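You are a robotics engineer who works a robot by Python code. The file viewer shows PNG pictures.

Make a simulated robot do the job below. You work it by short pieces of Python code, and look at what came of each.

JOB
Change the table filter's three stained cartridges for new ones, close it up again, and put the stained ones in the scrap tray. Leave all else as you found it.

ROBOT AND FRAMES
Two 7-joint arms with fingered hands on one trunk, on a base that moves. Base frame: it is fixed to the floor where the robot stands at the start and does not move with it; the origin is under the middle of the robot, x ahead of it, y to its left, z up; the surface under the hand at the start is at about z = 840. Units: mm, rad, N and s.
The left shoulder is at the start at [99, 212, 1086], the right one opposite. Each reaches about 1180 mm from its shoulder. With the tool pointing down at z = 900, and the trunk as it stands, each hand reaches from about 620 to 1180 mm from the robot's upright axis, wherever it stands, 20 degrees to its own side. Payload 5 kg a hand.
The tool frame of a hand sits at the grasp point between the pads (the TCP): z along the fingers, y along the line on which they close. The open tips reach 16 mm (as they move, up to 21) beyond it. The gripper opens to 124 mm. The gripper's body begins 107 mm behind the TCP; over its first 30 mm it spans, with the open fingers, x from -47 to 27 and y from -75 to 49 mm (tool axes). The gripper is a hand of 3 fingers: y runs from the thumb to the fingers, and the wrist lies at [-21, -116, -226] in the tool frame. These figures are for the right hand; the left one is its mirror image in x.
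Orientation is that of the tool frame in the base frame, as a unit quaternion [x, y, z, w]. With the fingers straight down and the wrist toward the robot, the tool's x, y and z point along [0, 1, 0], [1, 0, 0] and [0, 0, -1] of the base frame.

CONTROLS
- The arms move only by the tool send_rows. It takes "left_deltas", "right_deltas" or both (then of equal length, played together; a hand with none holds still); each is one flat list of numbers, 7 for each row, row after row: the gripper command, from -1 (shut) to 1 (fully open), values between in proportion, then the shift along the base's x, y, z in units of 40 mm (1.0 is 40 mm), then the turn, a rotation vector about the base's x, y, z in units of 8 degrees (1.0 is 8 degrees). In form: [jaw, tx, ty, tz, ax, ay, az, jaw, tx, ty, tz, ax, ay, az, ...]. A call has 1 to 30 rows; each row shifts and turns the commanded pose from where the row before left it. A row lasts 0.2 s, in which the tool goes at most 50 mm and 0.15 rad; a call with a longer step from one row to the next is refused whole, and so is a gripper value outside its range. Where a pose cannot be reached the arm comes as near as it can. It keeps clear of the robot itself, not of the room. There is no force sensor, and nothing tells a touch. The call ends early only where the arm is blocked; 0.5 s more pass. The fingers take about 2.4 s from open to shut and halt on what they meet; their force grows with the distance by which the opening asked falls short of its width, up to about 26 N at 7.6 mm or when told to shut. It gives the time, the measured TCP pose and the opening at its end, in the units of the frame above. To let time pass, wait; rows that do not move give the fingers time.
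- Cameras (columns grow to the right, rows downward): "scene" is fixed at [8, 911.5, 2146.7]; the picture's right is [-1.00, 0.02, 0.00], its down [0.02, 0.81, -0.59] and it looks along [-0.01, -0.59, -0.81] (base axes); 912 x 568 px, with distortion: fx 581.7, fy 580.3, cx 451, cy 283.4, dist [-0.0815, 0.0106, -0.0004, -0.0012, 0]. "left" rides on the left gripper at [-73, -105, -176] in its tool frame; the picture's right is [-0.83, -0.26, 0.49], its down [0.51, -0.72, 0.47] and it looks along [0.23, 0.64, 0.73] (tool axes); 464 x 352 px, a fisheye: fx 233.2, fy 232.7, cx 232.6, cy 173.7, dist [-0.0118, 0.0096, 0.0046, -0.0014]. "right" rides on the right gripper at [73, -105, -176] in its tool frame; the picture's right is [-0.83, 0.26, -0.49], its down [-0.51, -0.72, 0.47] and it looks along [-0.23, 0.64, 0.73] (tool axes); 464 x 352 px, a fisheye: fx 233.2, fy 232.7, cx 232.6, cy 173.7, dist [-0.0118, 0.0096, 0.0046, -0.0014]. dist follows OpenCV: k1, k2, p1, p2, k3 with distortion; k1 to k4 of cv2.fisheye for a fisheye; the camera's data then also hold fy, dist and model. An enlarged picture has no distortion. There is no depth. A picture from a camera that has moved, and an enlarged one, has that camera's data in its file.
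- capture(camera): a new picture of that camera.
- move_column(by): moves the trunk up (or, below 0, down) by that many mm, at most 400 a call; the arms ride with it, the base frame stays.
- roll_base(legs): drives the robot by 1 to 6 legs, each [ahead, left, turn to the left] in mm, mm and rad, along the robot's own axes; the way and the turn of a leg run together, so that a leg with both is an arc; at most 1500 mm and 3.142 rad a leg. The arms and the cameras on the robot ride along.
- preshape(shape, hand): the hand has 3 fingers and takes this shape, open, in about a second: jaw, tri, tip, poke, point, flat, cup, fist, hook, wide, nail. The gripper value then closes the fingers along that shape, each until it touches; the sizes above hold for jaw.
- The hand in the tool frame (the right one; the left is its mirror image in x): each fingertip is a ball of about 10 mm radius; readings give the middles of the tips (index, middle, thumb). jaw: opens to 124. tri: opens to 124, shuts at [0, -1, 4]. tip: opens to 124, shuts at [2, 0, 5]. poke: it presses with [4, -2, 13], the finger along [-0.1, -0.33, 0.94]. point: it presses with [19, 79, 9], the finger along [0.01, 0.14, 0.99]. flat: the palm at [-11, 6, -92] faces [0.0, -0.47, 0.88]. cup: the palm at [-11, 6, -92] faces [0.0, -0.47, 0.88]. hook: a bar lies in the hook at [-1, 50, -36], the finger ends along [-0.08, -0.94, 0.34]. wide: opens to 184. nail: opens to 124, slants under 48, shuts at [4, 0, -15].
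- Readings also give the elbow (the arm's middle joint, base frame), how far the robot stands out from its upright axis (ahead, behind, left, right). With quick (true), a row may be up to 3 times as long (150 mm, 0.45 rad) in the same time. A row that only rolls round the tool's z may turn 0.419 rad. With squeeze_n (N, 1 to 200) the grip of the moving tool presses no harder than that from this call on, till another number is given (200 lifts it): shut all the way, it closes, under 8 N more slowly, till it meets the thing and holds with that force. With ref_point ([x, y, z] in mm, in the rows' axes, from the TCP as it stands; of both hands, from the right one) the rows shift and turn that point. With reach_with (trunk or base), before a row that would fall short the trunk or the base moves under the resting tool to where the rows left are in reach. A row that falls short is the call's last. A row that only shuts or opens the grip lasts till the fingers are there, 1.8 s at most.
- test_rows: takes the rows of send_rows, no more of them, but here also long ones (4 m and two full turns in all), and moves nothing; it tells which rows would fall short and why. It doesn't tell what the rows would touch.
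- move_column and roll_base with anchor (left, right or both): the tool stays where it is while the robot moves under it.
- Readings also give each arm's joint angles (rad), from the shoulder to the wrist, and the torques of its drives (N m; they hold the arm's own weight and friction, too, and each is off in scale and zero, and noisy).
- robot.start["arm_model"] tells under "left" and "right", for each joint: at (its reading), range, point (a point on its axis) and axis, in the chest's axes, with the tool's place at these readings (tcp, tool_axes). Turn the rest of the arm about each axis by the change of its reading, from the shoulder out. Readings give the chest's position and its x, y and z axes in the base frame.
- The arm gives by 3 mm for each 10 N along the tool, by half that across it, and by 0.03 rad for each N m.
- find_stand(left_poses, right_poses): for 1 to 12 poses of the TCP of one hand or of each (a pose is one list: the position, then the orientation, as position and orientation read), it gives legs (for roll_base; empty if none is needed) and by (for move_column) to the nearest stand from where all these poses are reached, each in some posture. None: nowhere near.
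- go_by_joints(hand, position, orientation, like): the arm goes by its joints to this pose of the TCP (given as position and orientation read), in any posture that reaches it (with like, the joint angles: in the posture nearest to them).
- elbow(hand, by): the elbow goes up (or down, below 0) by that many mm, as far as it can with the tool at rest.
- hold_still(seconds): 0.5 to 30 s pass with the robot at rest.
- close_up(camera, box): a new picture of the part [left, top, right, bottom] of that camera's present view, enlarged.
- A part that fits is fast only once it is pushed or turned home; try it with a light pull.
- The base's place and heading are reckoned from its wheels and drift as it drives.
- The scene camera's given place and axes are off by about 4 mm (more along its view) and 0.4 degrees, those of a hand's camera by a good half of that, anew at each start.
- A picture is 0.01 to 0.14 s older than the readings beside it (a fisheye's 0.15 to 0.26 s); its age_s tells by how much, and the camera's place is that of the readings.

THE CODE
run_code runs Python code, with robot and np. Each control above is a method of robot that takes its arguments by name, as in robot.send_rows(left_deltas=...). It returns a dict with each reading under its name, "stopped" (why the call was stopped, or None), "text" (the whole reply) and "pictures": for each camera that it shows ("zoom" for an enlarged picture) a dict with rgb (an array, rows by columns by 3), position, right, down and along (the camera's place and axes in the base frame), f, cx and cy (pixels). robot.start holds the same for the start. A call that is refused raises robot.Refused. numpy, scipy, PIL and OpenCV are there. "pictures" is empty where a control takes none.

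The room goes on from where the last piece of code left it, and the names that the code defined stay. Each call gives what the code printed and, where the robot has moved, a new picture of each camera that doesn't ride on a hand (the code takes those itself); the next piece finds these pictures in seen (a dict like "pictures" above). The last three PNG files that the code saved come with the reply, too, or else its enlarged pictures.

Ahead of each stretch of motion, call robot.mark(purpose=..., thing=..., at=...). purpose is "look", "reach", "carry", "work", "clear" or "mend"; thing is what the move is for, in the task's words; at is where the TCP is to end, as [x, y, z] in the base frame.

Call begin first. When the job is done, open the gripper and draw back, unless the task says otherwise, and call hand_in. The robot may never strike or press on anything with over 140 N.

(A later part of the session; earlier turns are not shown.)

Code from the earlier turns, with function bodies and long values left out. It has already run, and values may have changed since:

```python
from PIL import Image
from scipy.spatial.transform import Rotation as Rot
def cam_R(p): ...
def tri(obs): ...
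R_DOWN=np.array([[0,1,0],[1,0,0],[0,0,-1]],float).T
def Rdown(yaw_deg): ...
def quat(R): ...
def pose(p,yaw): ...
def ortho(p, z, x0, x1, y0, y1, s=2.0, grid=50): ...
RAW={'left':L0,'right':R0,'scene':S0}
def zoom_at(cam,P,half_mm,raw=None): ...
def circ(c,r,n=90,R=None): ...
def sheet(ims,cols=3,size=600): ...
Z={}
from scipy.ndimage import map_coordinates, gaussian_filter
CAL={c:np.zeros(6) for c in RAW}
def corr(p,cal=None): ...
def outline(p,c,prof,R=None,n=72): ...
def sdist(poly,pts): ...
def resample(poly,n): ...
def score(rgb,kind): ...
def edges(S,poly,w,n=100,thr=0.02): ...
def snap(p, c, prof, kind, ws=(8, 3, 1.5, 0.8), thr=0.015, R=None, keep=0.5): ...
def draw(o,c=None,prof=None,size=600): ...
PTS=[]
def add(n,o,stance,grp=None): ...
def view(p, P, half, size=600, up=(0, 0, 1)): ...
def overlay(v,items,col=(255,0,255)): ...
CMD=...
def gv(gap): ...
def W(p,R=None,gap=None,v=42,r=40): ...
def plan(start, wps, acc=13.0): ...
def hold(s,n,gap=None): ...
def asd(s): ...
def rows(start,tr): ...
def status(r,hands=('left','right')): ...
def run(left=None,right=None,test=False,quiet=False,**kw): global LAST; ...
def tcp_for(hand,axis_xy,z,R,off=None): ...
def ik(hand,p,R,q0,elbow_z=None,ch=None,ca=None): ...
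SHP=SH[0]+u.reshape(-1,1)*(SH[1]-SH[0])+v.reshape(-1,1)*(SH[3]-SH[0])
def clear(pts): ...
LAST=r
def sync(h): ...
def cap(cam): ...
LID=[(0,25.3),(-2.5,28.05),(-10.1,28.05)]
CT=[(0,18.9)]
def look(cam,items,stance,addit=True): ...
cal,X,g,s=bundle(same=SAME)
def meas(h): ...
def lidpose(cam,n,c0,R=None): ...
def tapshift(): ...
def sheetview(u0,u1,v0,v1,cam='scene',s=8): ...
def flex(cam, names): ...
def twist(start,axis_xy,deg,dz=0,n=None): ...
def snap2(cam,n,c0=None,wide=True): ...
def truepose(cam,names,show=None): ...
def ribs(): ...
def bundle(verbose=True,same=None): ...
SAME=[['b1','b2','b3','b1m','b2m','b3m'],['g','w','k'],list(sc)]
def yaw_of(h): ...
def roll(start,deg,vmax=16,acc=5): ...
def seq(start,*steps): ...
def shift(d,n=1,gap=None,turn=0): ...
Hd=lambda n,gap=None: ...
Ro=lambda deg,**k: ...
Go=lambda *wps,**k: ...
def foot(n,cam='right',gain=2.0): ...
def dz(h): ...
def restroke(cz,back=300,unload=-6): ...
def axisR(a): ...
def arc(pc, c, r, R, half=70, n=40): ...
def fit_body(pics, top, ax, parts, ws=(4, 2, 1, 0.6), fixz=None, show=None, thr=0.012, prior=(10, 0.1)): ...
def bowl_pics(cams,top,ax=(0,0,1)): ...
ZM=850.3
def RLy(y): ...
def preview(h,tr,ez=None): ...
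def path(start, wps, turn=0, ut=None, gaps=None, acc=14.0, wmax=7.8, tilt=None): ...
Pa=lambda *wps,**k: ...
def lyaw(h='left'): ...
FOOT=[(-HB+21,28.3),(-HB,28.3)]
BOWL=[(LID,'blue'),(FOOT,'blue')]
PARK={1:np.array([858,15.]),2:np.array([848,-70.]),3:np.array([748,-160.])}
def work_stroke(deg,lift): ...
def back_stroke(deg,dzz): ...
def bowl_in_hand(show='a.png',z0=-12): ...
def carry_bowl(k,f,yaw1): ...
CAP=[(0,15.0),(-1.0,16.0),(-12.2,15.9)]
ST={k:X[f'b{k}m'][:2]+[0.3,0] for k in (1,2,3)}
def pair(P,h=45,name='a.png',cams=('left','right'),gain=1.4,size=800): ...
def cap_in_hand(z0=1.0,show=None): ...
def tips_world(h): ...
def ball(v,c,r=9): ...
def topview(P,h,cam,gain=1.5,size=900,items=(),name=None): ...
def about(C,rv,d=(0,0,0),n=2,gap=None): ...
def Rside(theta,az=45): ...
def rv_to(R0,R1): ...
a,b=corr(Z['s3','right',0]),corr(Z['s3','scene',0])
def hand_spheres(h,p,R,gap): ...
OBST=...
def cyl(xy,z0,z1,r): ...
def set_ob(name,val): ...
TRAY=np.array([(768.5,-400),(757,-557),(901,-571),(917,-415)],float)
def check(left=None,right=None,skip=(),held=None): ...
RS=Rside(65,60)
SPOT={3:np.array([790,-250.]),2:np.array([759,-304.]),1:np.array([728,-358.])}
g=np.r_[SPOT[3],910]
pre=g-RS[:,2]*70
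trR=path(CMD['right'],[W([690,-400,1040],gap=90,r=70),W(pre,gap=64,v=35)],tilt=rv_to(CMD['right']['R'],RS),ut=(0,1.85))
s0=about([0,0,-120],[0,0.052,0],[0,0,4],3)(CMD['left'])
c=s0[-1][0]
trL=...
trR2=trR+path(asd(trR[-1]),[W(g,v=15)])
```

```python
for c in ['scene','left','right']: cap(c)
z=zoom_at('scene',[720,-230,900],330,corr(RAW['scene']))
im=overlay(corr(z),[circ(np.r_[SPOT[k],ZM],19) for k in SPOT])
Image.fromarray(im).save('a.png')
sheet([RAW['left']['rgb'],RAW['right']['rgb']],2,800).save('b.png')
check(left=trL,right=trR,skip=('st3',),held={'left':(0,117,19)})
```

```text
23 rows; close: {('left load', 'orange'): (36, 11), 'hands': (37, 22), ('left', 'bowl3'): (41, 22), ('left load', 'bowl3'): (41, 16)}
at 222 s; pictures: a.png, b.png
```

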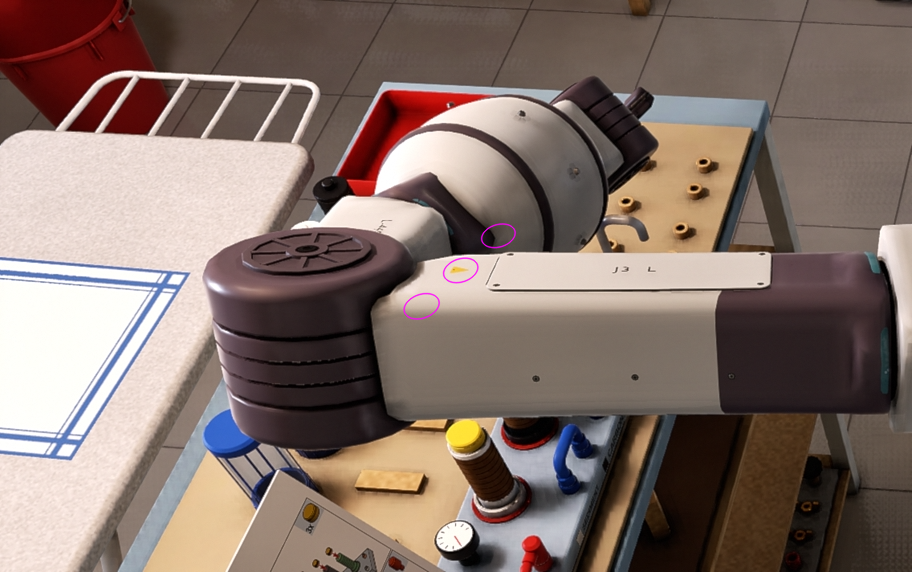

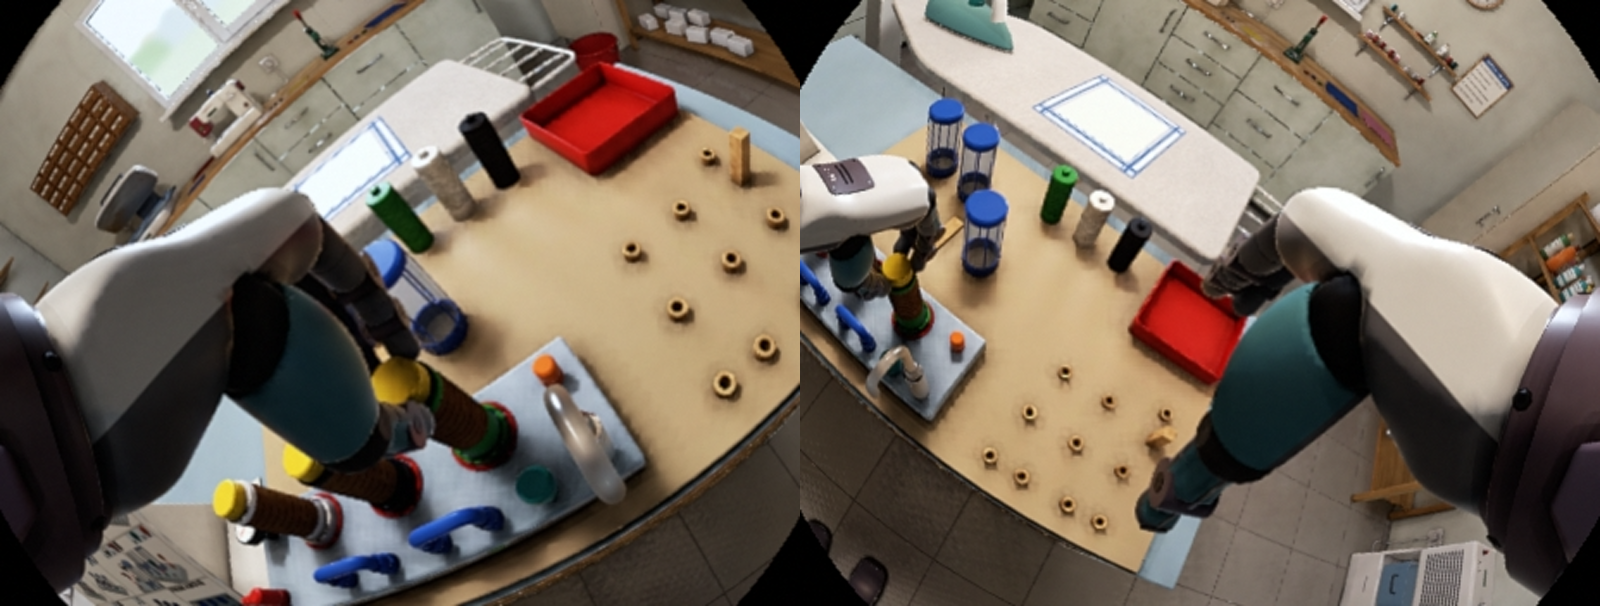

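```python
robot.mark(purpose='carry',thing='stained mineral cartridge with its cap',at=[790,-250,976])
r=run(left=trL+hold(trL[-1],1),right=trR)
pair(np.array([790,-250,915.]),85,'a.png')
sheet([RAW['left']['rgb'],RAW['right']['rgb']],2,800).save('b.png')
```

```text
left at [ 791.1 -248.8  977.6] meas-cmd [1.1 1.2 1.6] rot mrad [-0.26 -4.15 -0.8 ] gap 21.3 
   tips [[-8.7, 20.5, 4.5], [16.2, 17.7, 5.1], [1.1, -23.0, 3.6]] q [1.909, 0.038, -2.005, 1.323, 1.047, -0.761, 1.112] elbow [513.0, 197.8, 1359.3]
right at [ 757.7 -305.3  941.5] meas-cmd [-0.58 -0.36  1.92] rot mrad [ 0.4  -3.54 -0.73] gap 63.4 
   tips [[8.0, 41.8, 5.6], [-14.6, 41.3, 4.6], [-0.4, -43.0, 4.2]] q [0.503, 0.925, -0.468, 1.745, -2.426, 0.311, -1.623] elbow [136.0, -585.1, 1056.8]
t 227.2 chest [15.2, -1.3, 1346.1] base [-0.5, 0.4, 0.002] stopped None
at 227 s; pictures: scene, a.png, b.png
```

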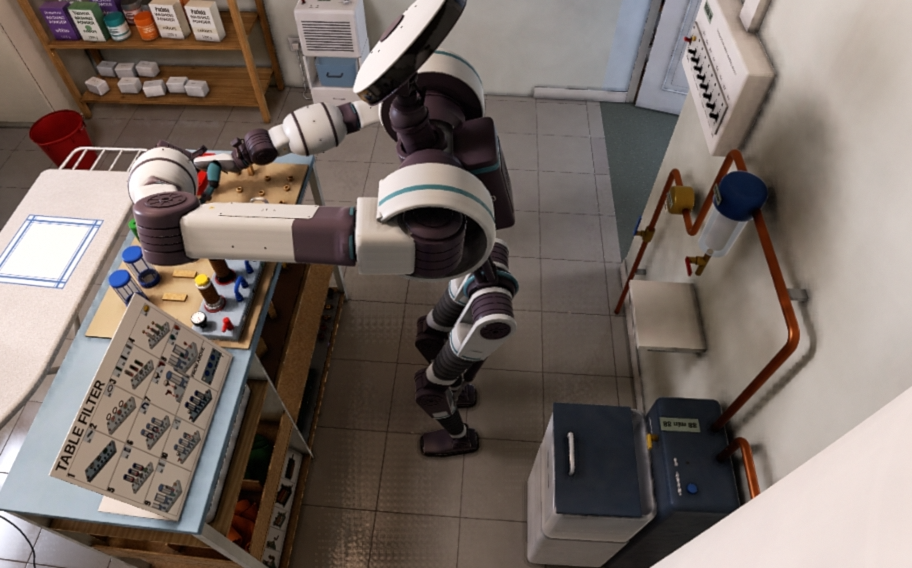

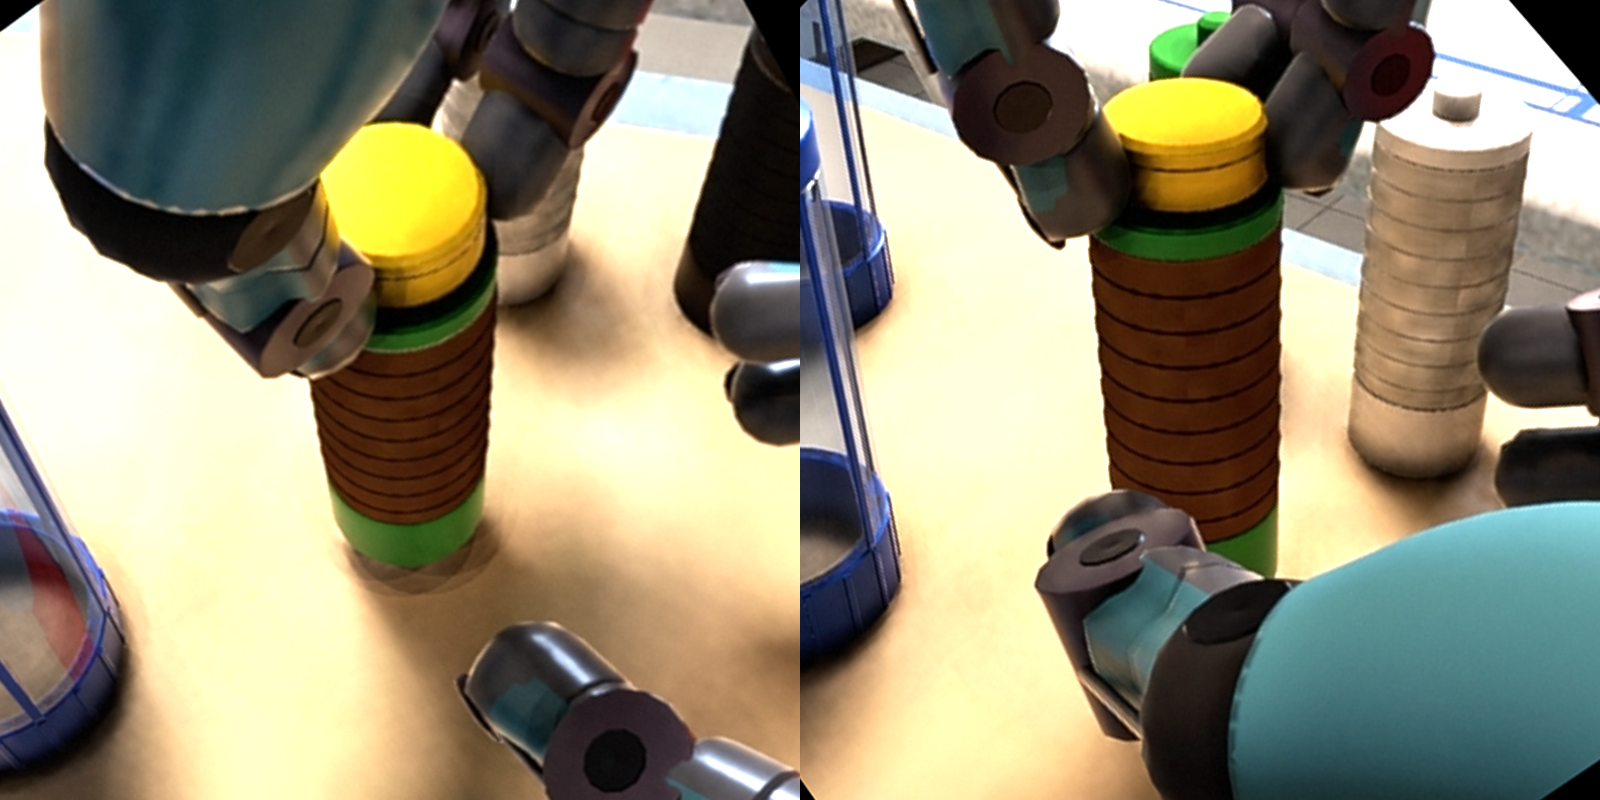

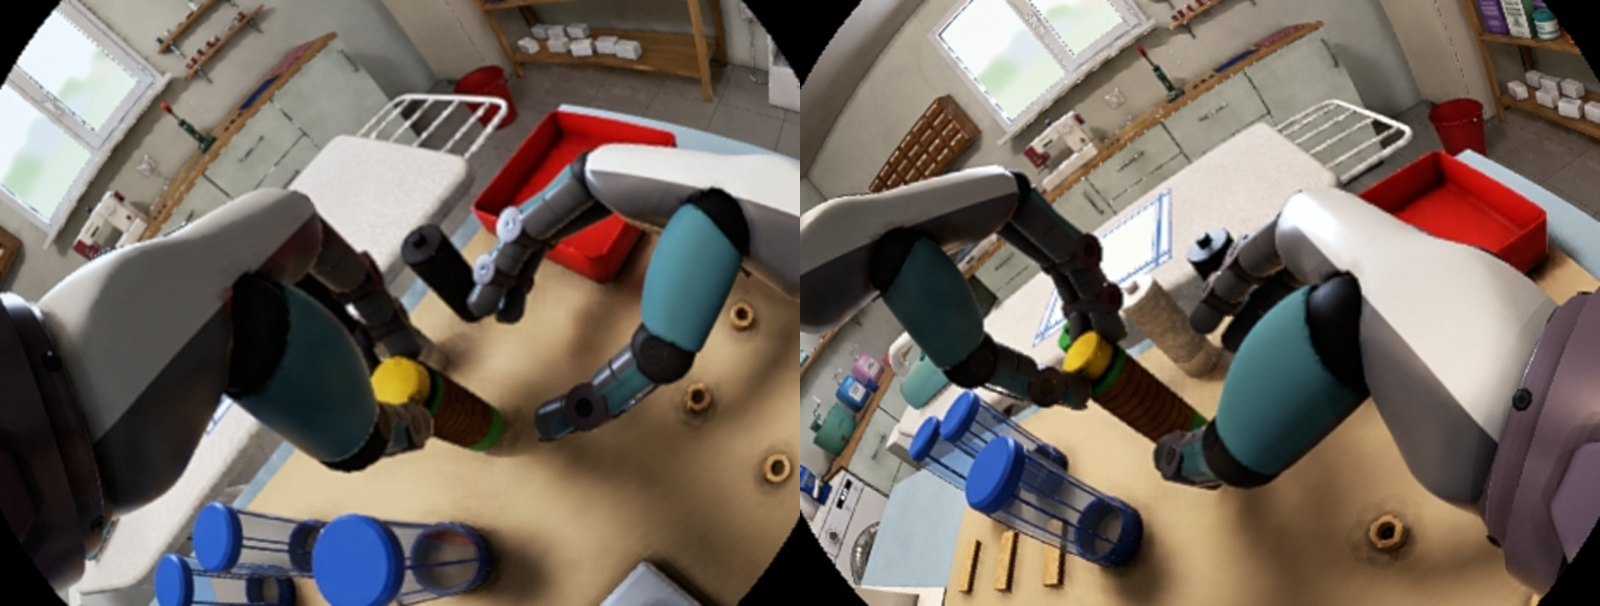

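```python
BODY=[(0,18.9),(-98,18.9)]
def cart_fit(top0,ax0=(0,0,1),cams=('left','right'),kind='logdark',show='a.png',withcap=None,ws=(4,2,1,0.6),fixz=None,half=75):
    pics=[]
    for cam in cams:
        cap(cam); pics.append(zoom_at(cam,np.array(top0)-np.array(ax0)*42,half,corr(RAW[cam])))
    parts=[(BODY,kind)]
    if withcap is not None: parts.append(([(z+withcap,r) for z,r in CAP],'yellow'))
    top,ax=fit_body(pics,np.array(top0,float),np.array(ax0,float),parts,show=show,ws=ws,fixz=fixz)
    print('cart top',top,'tilt mrad',ax[:2]*1e3,'bottom',top-98*ax); return top,ax
top,ax=cart_fit([792,-249,959],withcap=15.7)
o=cap_in_hand(2.7)
```

```text
cart top [ 791.32 -248.97  963.97] tilt mrad [52.8  21.19] bottom [ 786.14 -251.04  866.13]
cap top: base [ 791.82 -248.55  979.94] tool [ 0.7   0.63 -2.27] 62
at 227 s; pictures: a.png
```

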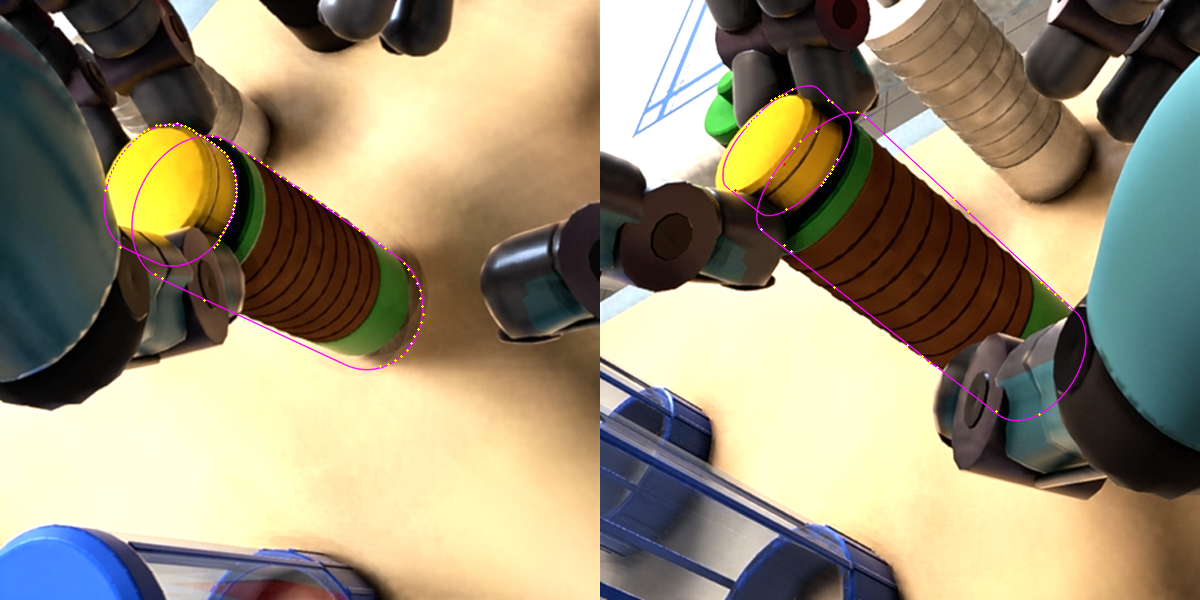

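```python
_score0=score
def score(rgb,kind):
    f=rgb.astype(float); r,g,b=f[...,0],f[...,1],f[...,2]
    if kind=='noblue': return gaussian_filter(-np.log(b+8)/2,0.8)
    return _score0(rgb,kind)
def cap_fit(c0,cams=('left','right'),show='b.png',ax0=(0,0,1),ws=(4,2,1,0.6)):
    pics=[]
    for cam in cams:
        cap(cam); pics.append(zoom_at(cam,np.array(c0)-[0,0,6],30,corr(RAW[cam])))
    top,ax=fit_body(pics,np.array(c0,float),np.array(ax0,float),[(CAP,'yellow')],show=show,ws=ws)
    p,R=meas('left'); print('cap top',top,'tilt mrad',ax[:2]*1e3,'| left tool',R.T@(top-p)); return top,ax
ct,cax=cap_fit([792,-248.5,979])
top,ax=cart_fit([790,-248.5,962],kind='noblue',ws=(5,3,2,1,0.6))
```

```text
cap top [ 791.31 -248.44  980.51] tilt mrad [18.98  4.03] | left tool [ 0.57  0.17 -2.88]
cart top [ 787.27 -248.93  966.91] tilt mrad [21.4  23.48] bottom [ 785.17 -251.23  868.96]
at 227 s; pictures: b.png, a.png
```

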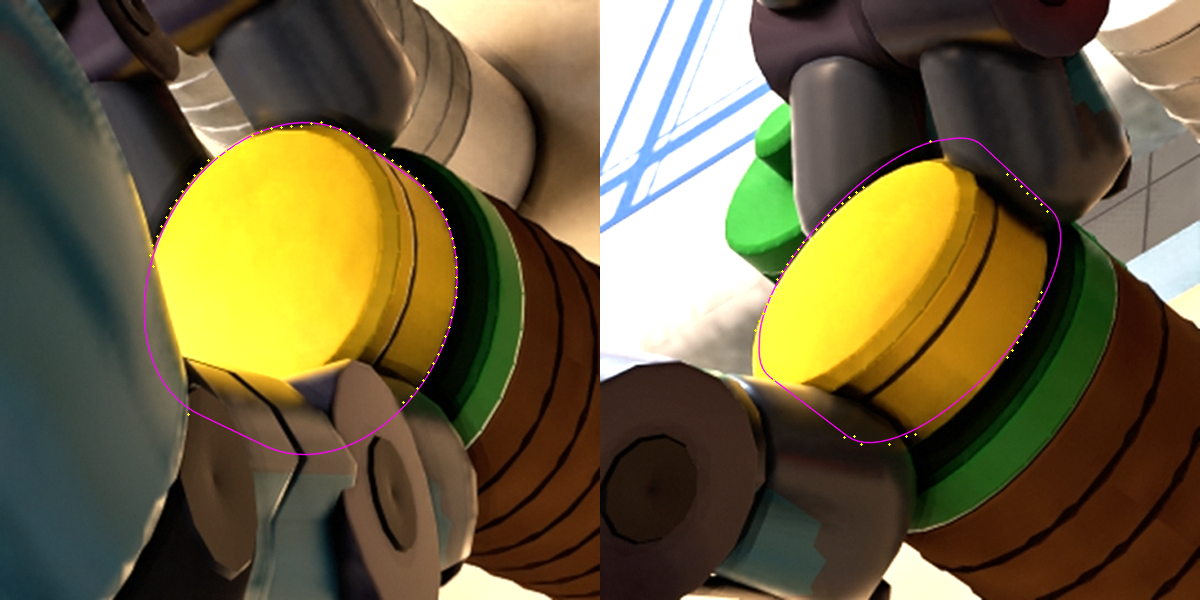

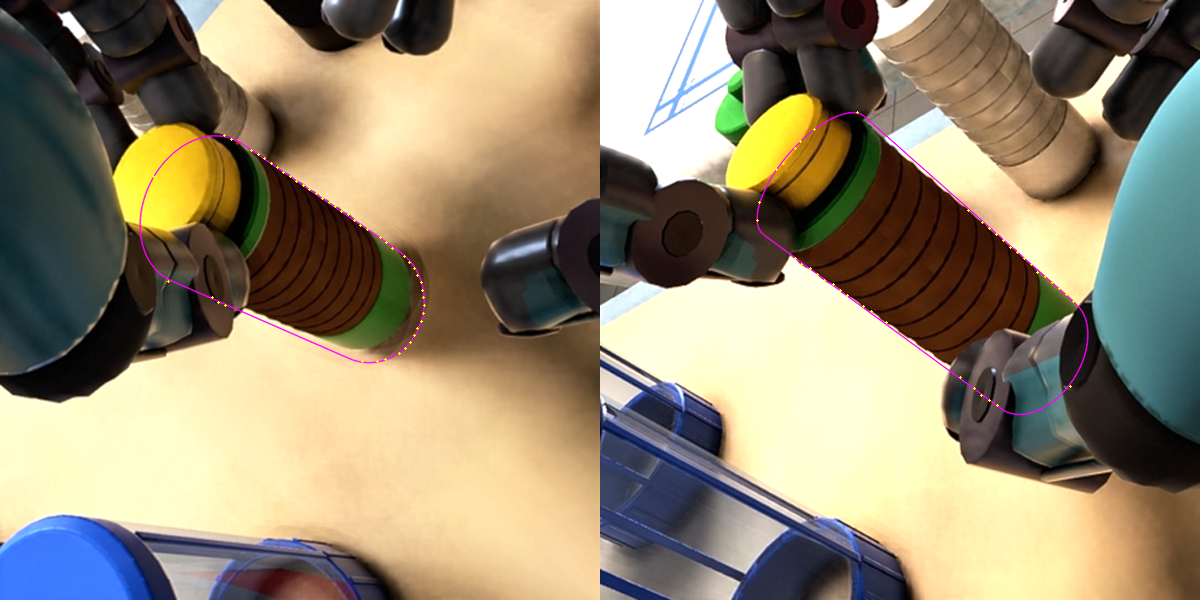

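```python
def score(rgb,kind):
    f=rgb.astype(float); r,g,b=f[...,0],f[...,1],f[...,2]
    if kind=='noblue': return gaussian_filter(-np.log(b+8)/2,0.8)
    if kind=='ylin': return gaussian_filter((np.minimum(r,g*1.3)-b)/255,0.8)
    if kind=='nored': return gaussian_filter(-r/255,0.8)
    if kind=='glin': return gaussian_filter((g-r)/128,0.8)
    if kind=='blin': return gaussian_filter(-b/200,0.8)
    return _score0(rgb,kind)
def cap_fit(c0,cams=('left','right'),show='b.png',ax0=(0,0,1),ws=(4,2,1,0.6)):
    pics=[]
    for cam in cams:
        cap(cam); pics.append(zoom_at(cam,np.array(c0)-[0,0,6],30,corr(RAW[cam])))
    top,ax=fit_body(pics,np.array(c0,float),np.array(ax0,float),[(CAP,'ylin')],show=show,ws=ws)
    p,R=meas('left'); print('cap top',top,'tilt mrad',ax[:2]*1e3,'| left tool',R.T@(top-p)); return top,ax
ct,cax=cap_fit([793,-248.5,976])
pics=[zoom_at(cam,[792,-249,920],75,corr(RAW[cam])) for cam in ('left','right')]
top,ax=fit_body(pics,np.array([793,-248,960.]),np.array([0,0,1.]),[([(-10,18.9),(-80,18.9)],'blin'),([(-82,18.9),(-98,18.9)],'glin')],show='a.png',ws=(4,2.5,1.5,1,0.6))
print(top,ax*1e3,top-98*ax)
```

```text
cap top [ 791.91 -248.46  979.91] tilt mrad [24.33  3.64] | left tool [ 0.82  0.67 -2.23]
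[ 784.89 -248.99  964.4 ] [-79.25  27.45 996.48] [ 792.66 -251.68  866.74]
at 227 s; pictures: b.png, a.png
```

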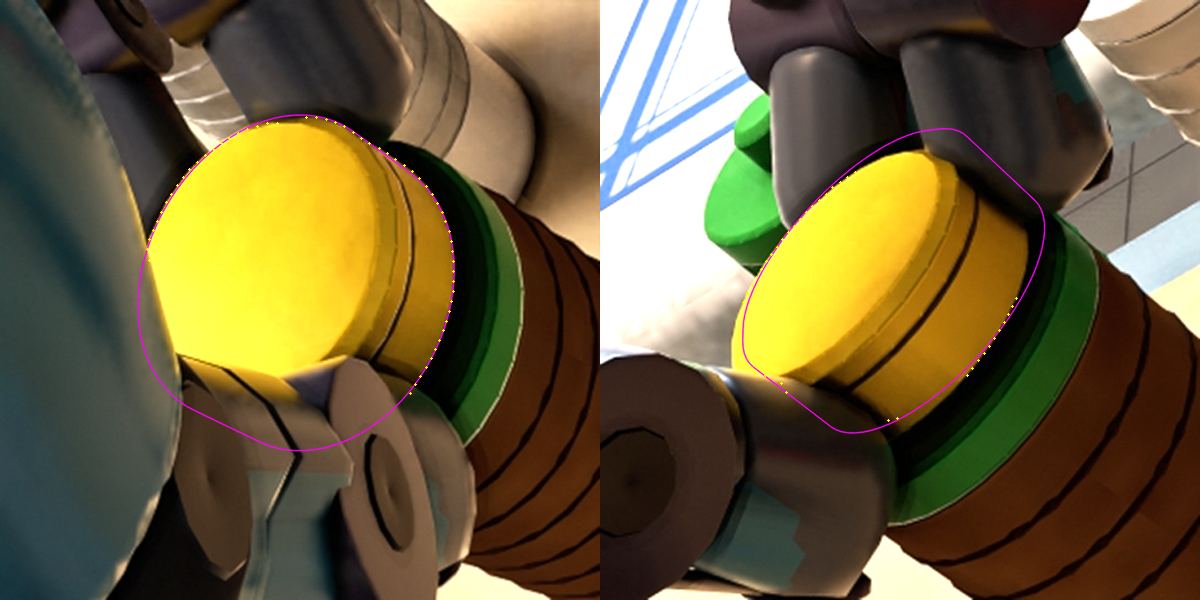

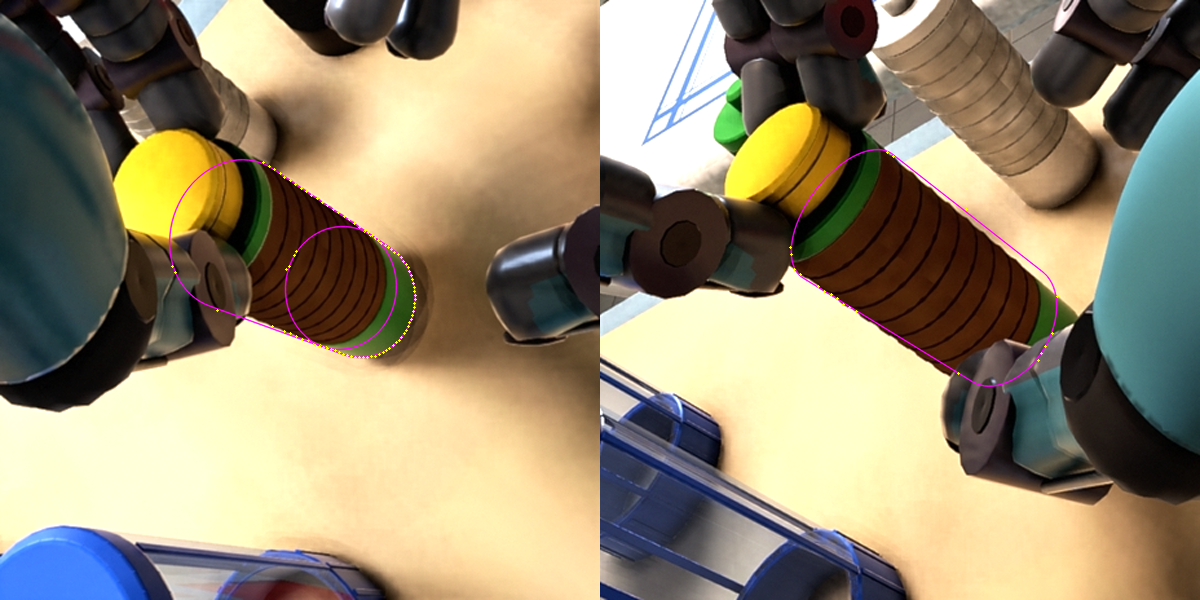

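```python
print(CAL, PARK)
ims=[]
for cam in ('left','right'):
    for nm in ('g','w','k'):
        try:
            zz=zoom_at(cam,X[nm]-[0,0,45],75,corr(RAW[cam])); v=view(zz,X[nm]-[0,0,45],70,530)
            ims.append(overlay(v,[circ(X[nm],18.9),circ(X[nm]-[0,0,98],18.9),circ(X[nm]+[0,0,8],6)]))
        except Exception as e: print(cam,nm,e); ims.append(np.zeros((530,530,3),np.uint8))
sheet(ims,3,530).save('a.png')
```

```text
{'left': array([ 0.06, -1.39,  2.12,  1.79,  1.25,  2.56]), 'right': array([ 0.26,  0.97,  0.3 ,  5.97, -0.08, -2.19]), 'scene': array([-1.86, -0.22, -3.17,  1.52,  4.7 ,  2.36]), 'none': array([0., 0., 0., 0., 0., 0.])} {1: array([858.,  15.]), 2: array([848., -70.]), 3: array([ 748., -160.])}
at 227 s; pictures: a.png
```

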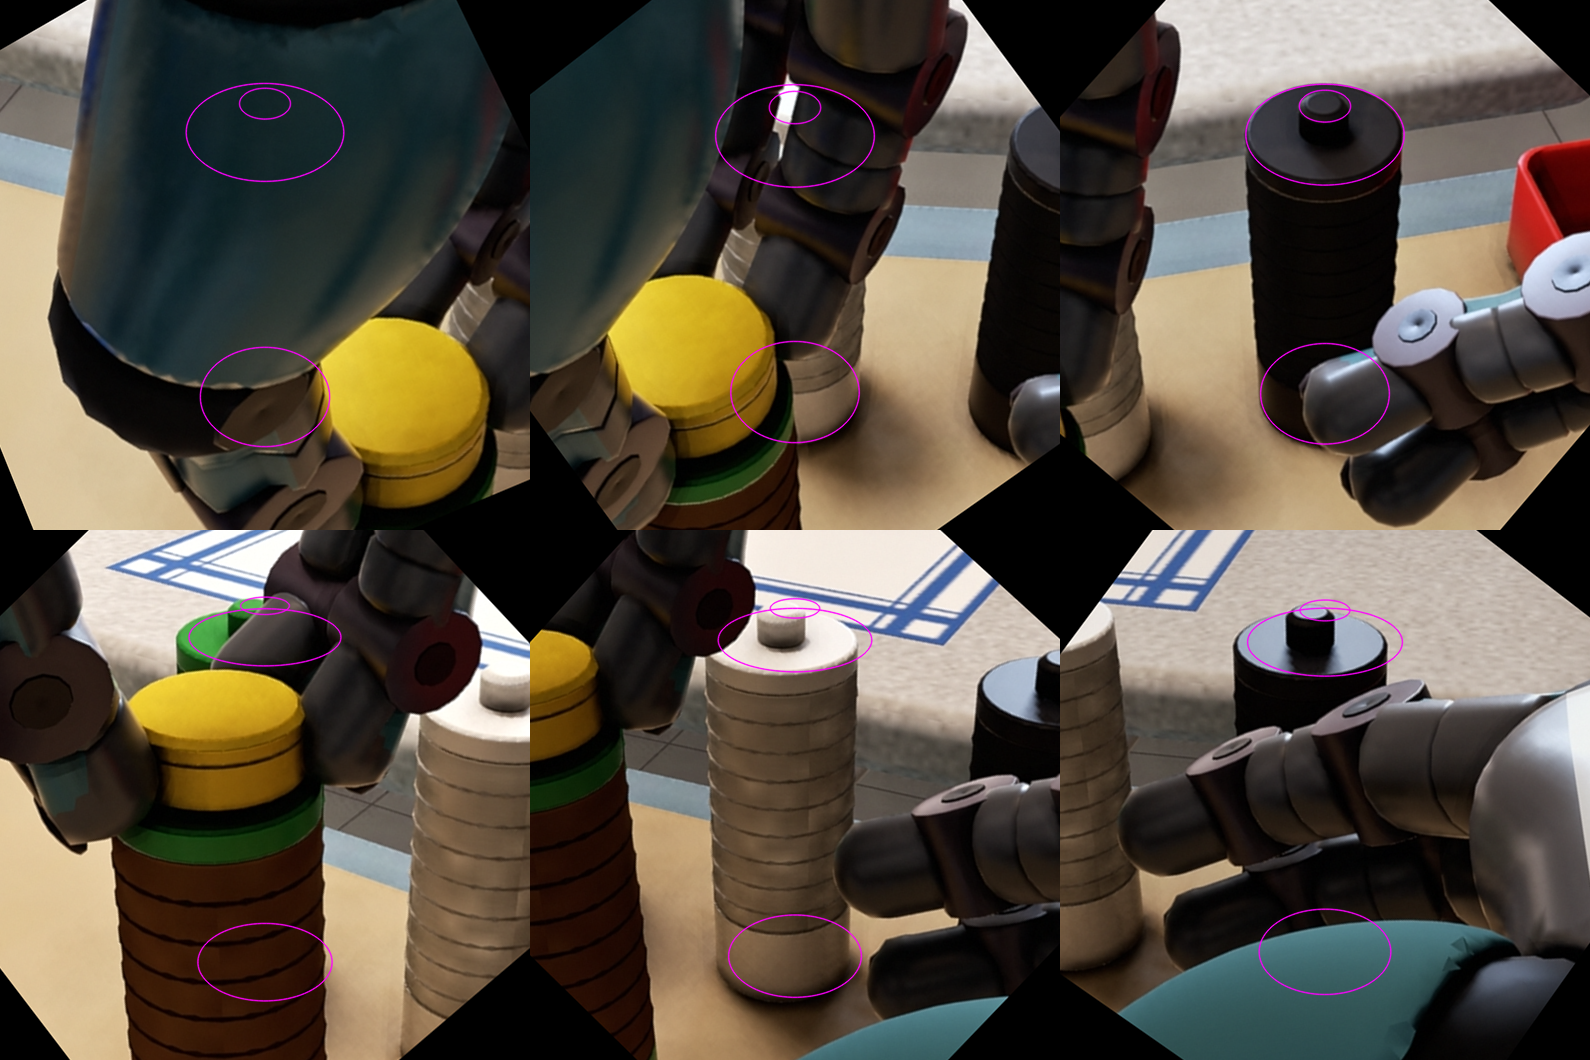

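```python
from collections import Counter
print(Counter(o['st'] for o in PTS))
X.setdefault('p1',np.array([857,15,975.5])); X.setdefault('p2',np.array([848,-69,975.5])); X.setdefault('p3',np.array([747,-158,975.5]))
def look2(cam,items,stance,addit=True,d0=(0,0,0)):
    raw=corr(RAW[cam]); ds=[]; out={}
    for n in items:
        if n[0] in 'bp': prof,kind,h,ws,grp=LID,'blue',42,(4,2,1.2,0.7),'lid'
        elif n in 'gwk': prof,kind,h,ws,grp=CT,'any',28,(2,1,0.6),(None if n=='k' else 'cart')
        else: prof,kind,h,ws,grp=[(0,4.6)],'dark',18,(2.5,1.5,0.6),None
        try: z=zoom_at(cam,X[n],h,raw); o=snap(z,X[n]+np.array(d0),prof,kind,ws=ws)
        except Exception as e: print(n,cam,'fail',str(e)[:50]); continue
        out[n]=o
        d=o['c']-X[n]; v=X[n]-raw['position']; v/=np.linalg.norm(v)
        print(n,cam,'lateral',d-v*(d@v),'range',round(d@v,1),len(o['E']),round(o['rms'],2))
        if addit: add(n,o,(cam,stance),grp)
        ds.append(draw(o))
    return out,ds
oR,d1=look2('right',['w','k','p3','p2','p1','s1'],'T1',False,d0=(-2,2.3,-0.8))
oL,d2=look2('left',['k','p3','p2','p1','s1','s2'],'T1',False)
sheet(d1+d2,4,400).save('a.png')
```

```text
Counter({('scene', 0): 16, ('right', 0): 12, ('left', 1): 7, ('left', 0): 6, ('right', 1): 6, ('right', 3): 6, ('left', 4): 4, ('left', 3): 3})
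w right lateral [-1.35  3.21 -0.65] range -2.9 68 0.16
k right lateral [-0.48  3.72 -0.39] range 14.1 88 0.15
p3 right lateral [-1.8   0.84 -0.85] range -4.4 77 0.19
p2 right lateral [-2.73  1.92 -1.04] range -15.1 71 0.18
p1 right lateral [-0.6   0.03 -1.35] range -24.1 66 0.17
s1 right lateral [-2.81  3.68 -0.58] range 52.6 75 0.24
k left lateral [0.41 0.05 0.46] range 16.0 98 0.12
p3 left lateral [-0.1  -0.68 -0.5 ] range 0.6 87 0.16
p2 left lateral [-0.97  0.87 -0.12] range -4.8 87 0.2
p1 left lateral [ 0.61 -0.85 -0.68] range -10.8 81 0.19
s1 left lateral [ 0.2   0.15 -0.04] range -33.2 88 0.12
s2 left lateral [ 0.07  0.15 -0.08] range -33.8 96 0.07
at 227 s; pictures: a.png
```

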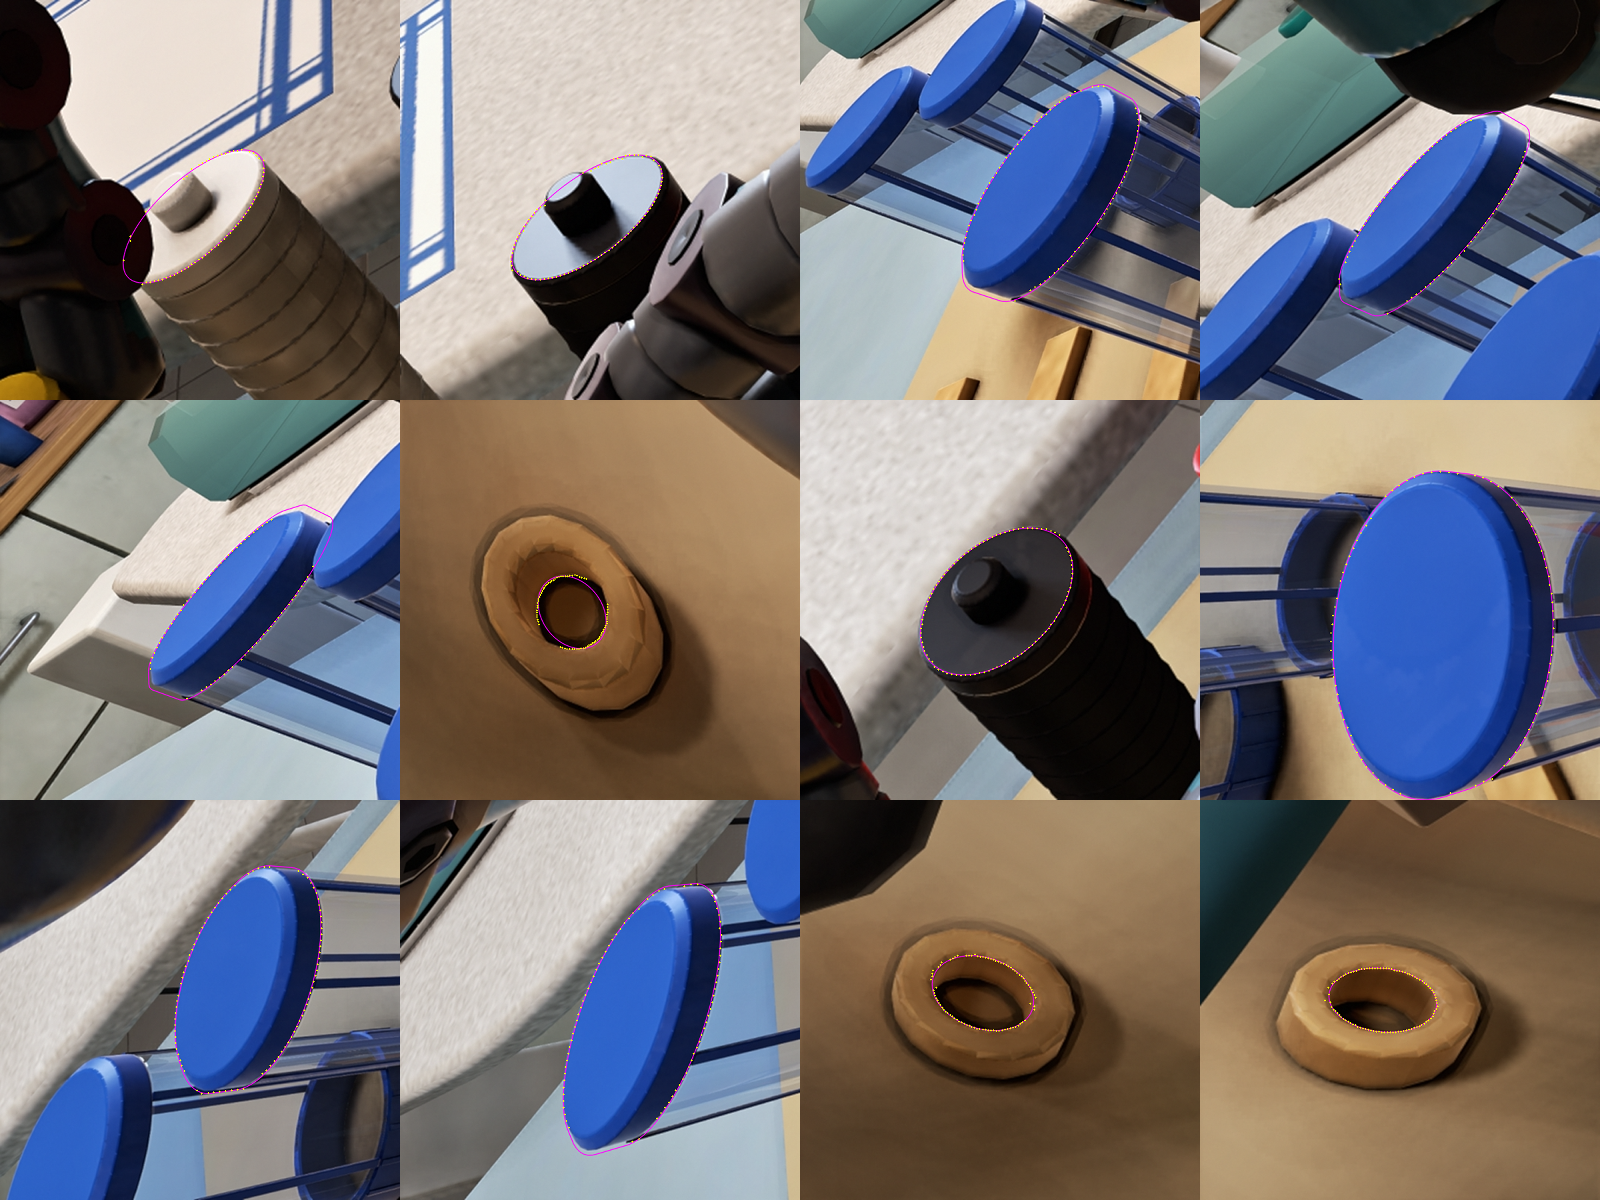

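```python
CAL_old={k:v.copy() for k,v in CAL.items()}; X_old={k:v.copy() for k,v in X.items()}
for n in ['w','k','p3','p2','p1']: add(n,oR[n],('right','T1'),None)
for n in ['k','p3','p2','p1','s1','s2']: add(n,oL[n],('left','T1'),None)
SAME2=SAME+[['p1','p2','p3']]
bundle(same=SAME2)
print(CAL_old)
ct,cax=cap_fit([793,-248.5,978])
pics=[zoom_at(cam,[792,-249,920],75,corr(RAW[cam])) for cam in ('left','right')]
top,ax=fit_body(pics,np.array([792,-248.5,964.]),np.array([0,0,1.]),[([(-10,18.9),(-80,18.9)],'blin'),([(-82,18.9),(-98,18.9)],'glin')],show='a.png',ws=(3,1.5,1,0.6))
print(top,ax*1e3,top-98*ax)
```

```text
cal {'left': array([-0.96, -2.1 ,  1.4 ,  2.75,  0.83,  3.58]), 'right': array([ 1.51, -1.23, -0.34,  6.35,  1.79, -0.51]), 'scene': array([-2.74, -1.47, -3.67,  1.21,  4.44,  3.87])}
{'cart': 1.0026, 'gauge': 1.0336, 'lid': 1.0011}
[]
{'b1': array([ 623.4 ,   32.64, 1009.71]), 'b1m': array([ 624.76,   36.9 , 1009.71]), 'b2': array([ 614.66,  -56.92, 1009.72]), 'b2m': array([ 616.05,  -52.63, 1009.69]), 'b3': array([ 605.89, -146.48, 1009.71]), 'b3m': array([ 607.34, -142.17, 1009.66]), 'g': array([ 890.03, -199.56,  949.68]), 'gauge': array([640.06, 101.25, 921.1 ]), 'gaugem': array([641.68, 105.84, 921.1 ]), 'k': array([ 876.38, -338.93,  949.8 ]), 'p1': array([858.09,  15.18, 975.26]), 'p2': array([848.04, -66.47, 975.26]), 'p3': array([ 747.26, -157.76,  975.27]), 'w': array([ 883.19, -269.06,  949.68])}
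{('left', 'T1'): array([-0.1,  0.2,  0.2,  0.5, -0.2,  0.2]), ('left', 0): array([-0.1, -0. , -0.4, -0.2, -0.5,  0.2]), ('left', 1): array([ 0.3, -1.4, -1.3, -1.1, -0.9, -0.9]), ('left', 3): array([-0.2,  0.2,  0.1,  0.7,  0.9,  0.3]), ('left', 4): array([ 0.4, -0.3,  0.2, -0.3,  0.1,  0.1]), ('right', 'T1'): array([ 0.2, -0.7, -0.1, -1.2,  0.3, -0.1]), ('right', 0): array([-0.3,  0.5,  0. ,  1.1,  0.3,  0.1]), ('right', 1): array([-0.1,  0.3, -0. ,  1.5,  0.6,  0.4]), ('right', 3): array([ 0.2, -0.2,  0.1, -0.3, -0.8, -0.5])}
{'left': array([ 0.06, -1.39,  2.12,  1.79,  1.25,  2.56]), 'right': array([ 0.26,  0.97,  0.3 ,  5.97, -0.08, -2.19]), 'scene': array([-1.86, -0.22, -3.17,  1.52,  4.7 ,  2.36]), 'none': array([0., 0., 0., 0., 0., 0.])}
cap top [ 792.76 -248.16  980.19] tilt mrad [11.3   1.94] | left tool [ 1.52  1.26 -2.44]
[ 788.35 -248.84  966.71] [-36.89  26.8  998.96] [ 791.96 -251.46  868.81]
at 227 s; pictures: b.png, a.png
```

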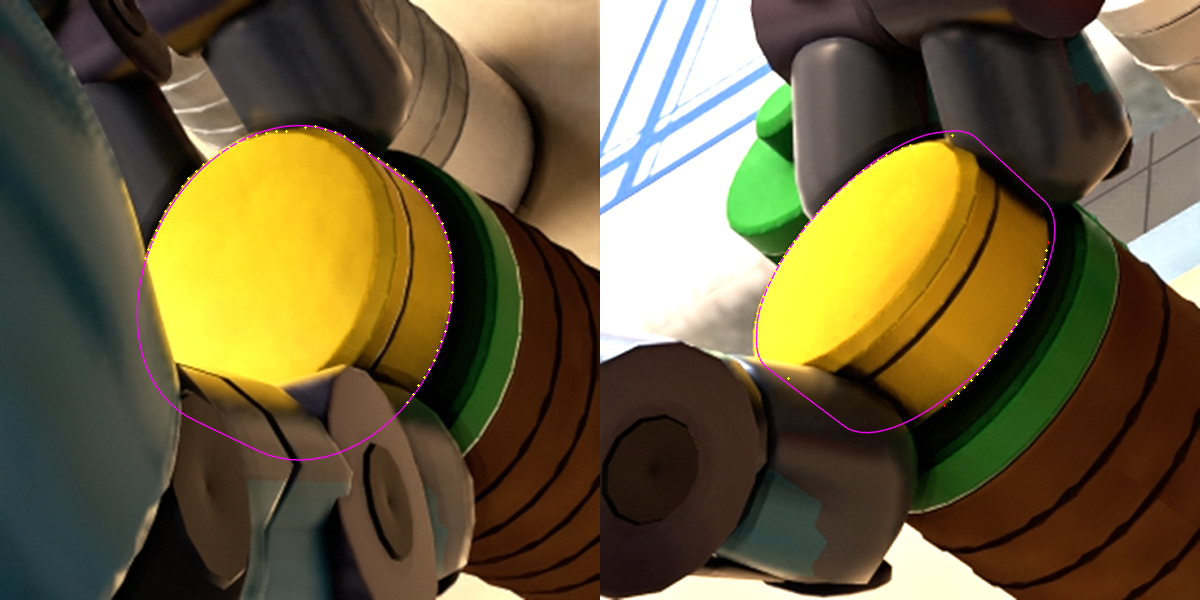

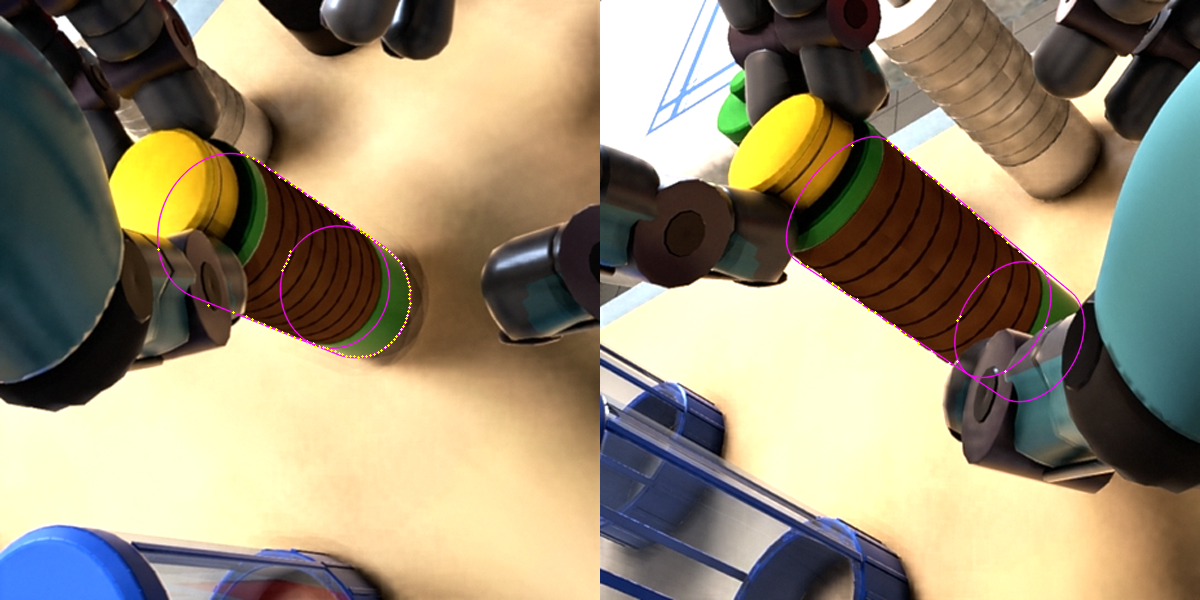

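```python
RS=Rside(65,60)
tL=path(CMD['left'],[W(CMD['left']['p']+[0,0,-14.6],v=5)])
g=np.array([792.2,-250.6,908.5])
tR=path(CMD['right'],[W(g,gap=60,v=18)],acc=8)
tR=hold(CMD['right'],1)+tR
check(left=tL,right=tR)
robot.mark(purpose='reach',thing='stained mineral cartridge',at=g.tolist())
r=run(left=tL,right=tR+hold(tR[-1],1))
pair(np.array([792,-250,915.]),75,'a.png')
```

```text
8 rows; close: {'hands': (17, 4), ('right', 'w'): (24, 7), ('right', 'bowl3'): (30, 7), ('right', 'k'): (31, 7), ('left', 'bowl3'): (38, 7), ('left', 'w'): (42, 7)}
left at [ 791.  -249.5  962.8] meas-cmd [1.  0.5 1.4] rot mrad [-0.26 -4.15 -0.8 ] gap 22.3 
   tips [[-7.9, 20.5, 4.3], [16.2, 17.7, 5.1], [-0.2, -22.8, 3.4]] q [1.887, 0.035, -2.007, 1.311, 1.025, -0.756, 1.121] elbow [514.7, 195.6, 1353.1]
right at [ 793.8 -250.2  911.2] meas-cmd [1.6 0.4 2.7] rot mrad [ 0.4  -3.54 -0.73] gap 60.1 
   tips [[8.1, 39.5, 4.6], [-14.5, 40.0, 5.0], [0.2, -41.4, 4.7]] q [0.569, 0.768, -0.503, 1.656, -2.51, 0.349, -1.655] elbow [175.3, -530.9, 1013.9]
t 229.0 chest [15.3, -1.2, 1346.1] base [-0.5, 0.4, 0.002] stopped None
at 229 s; pictures: scene, a.png
```

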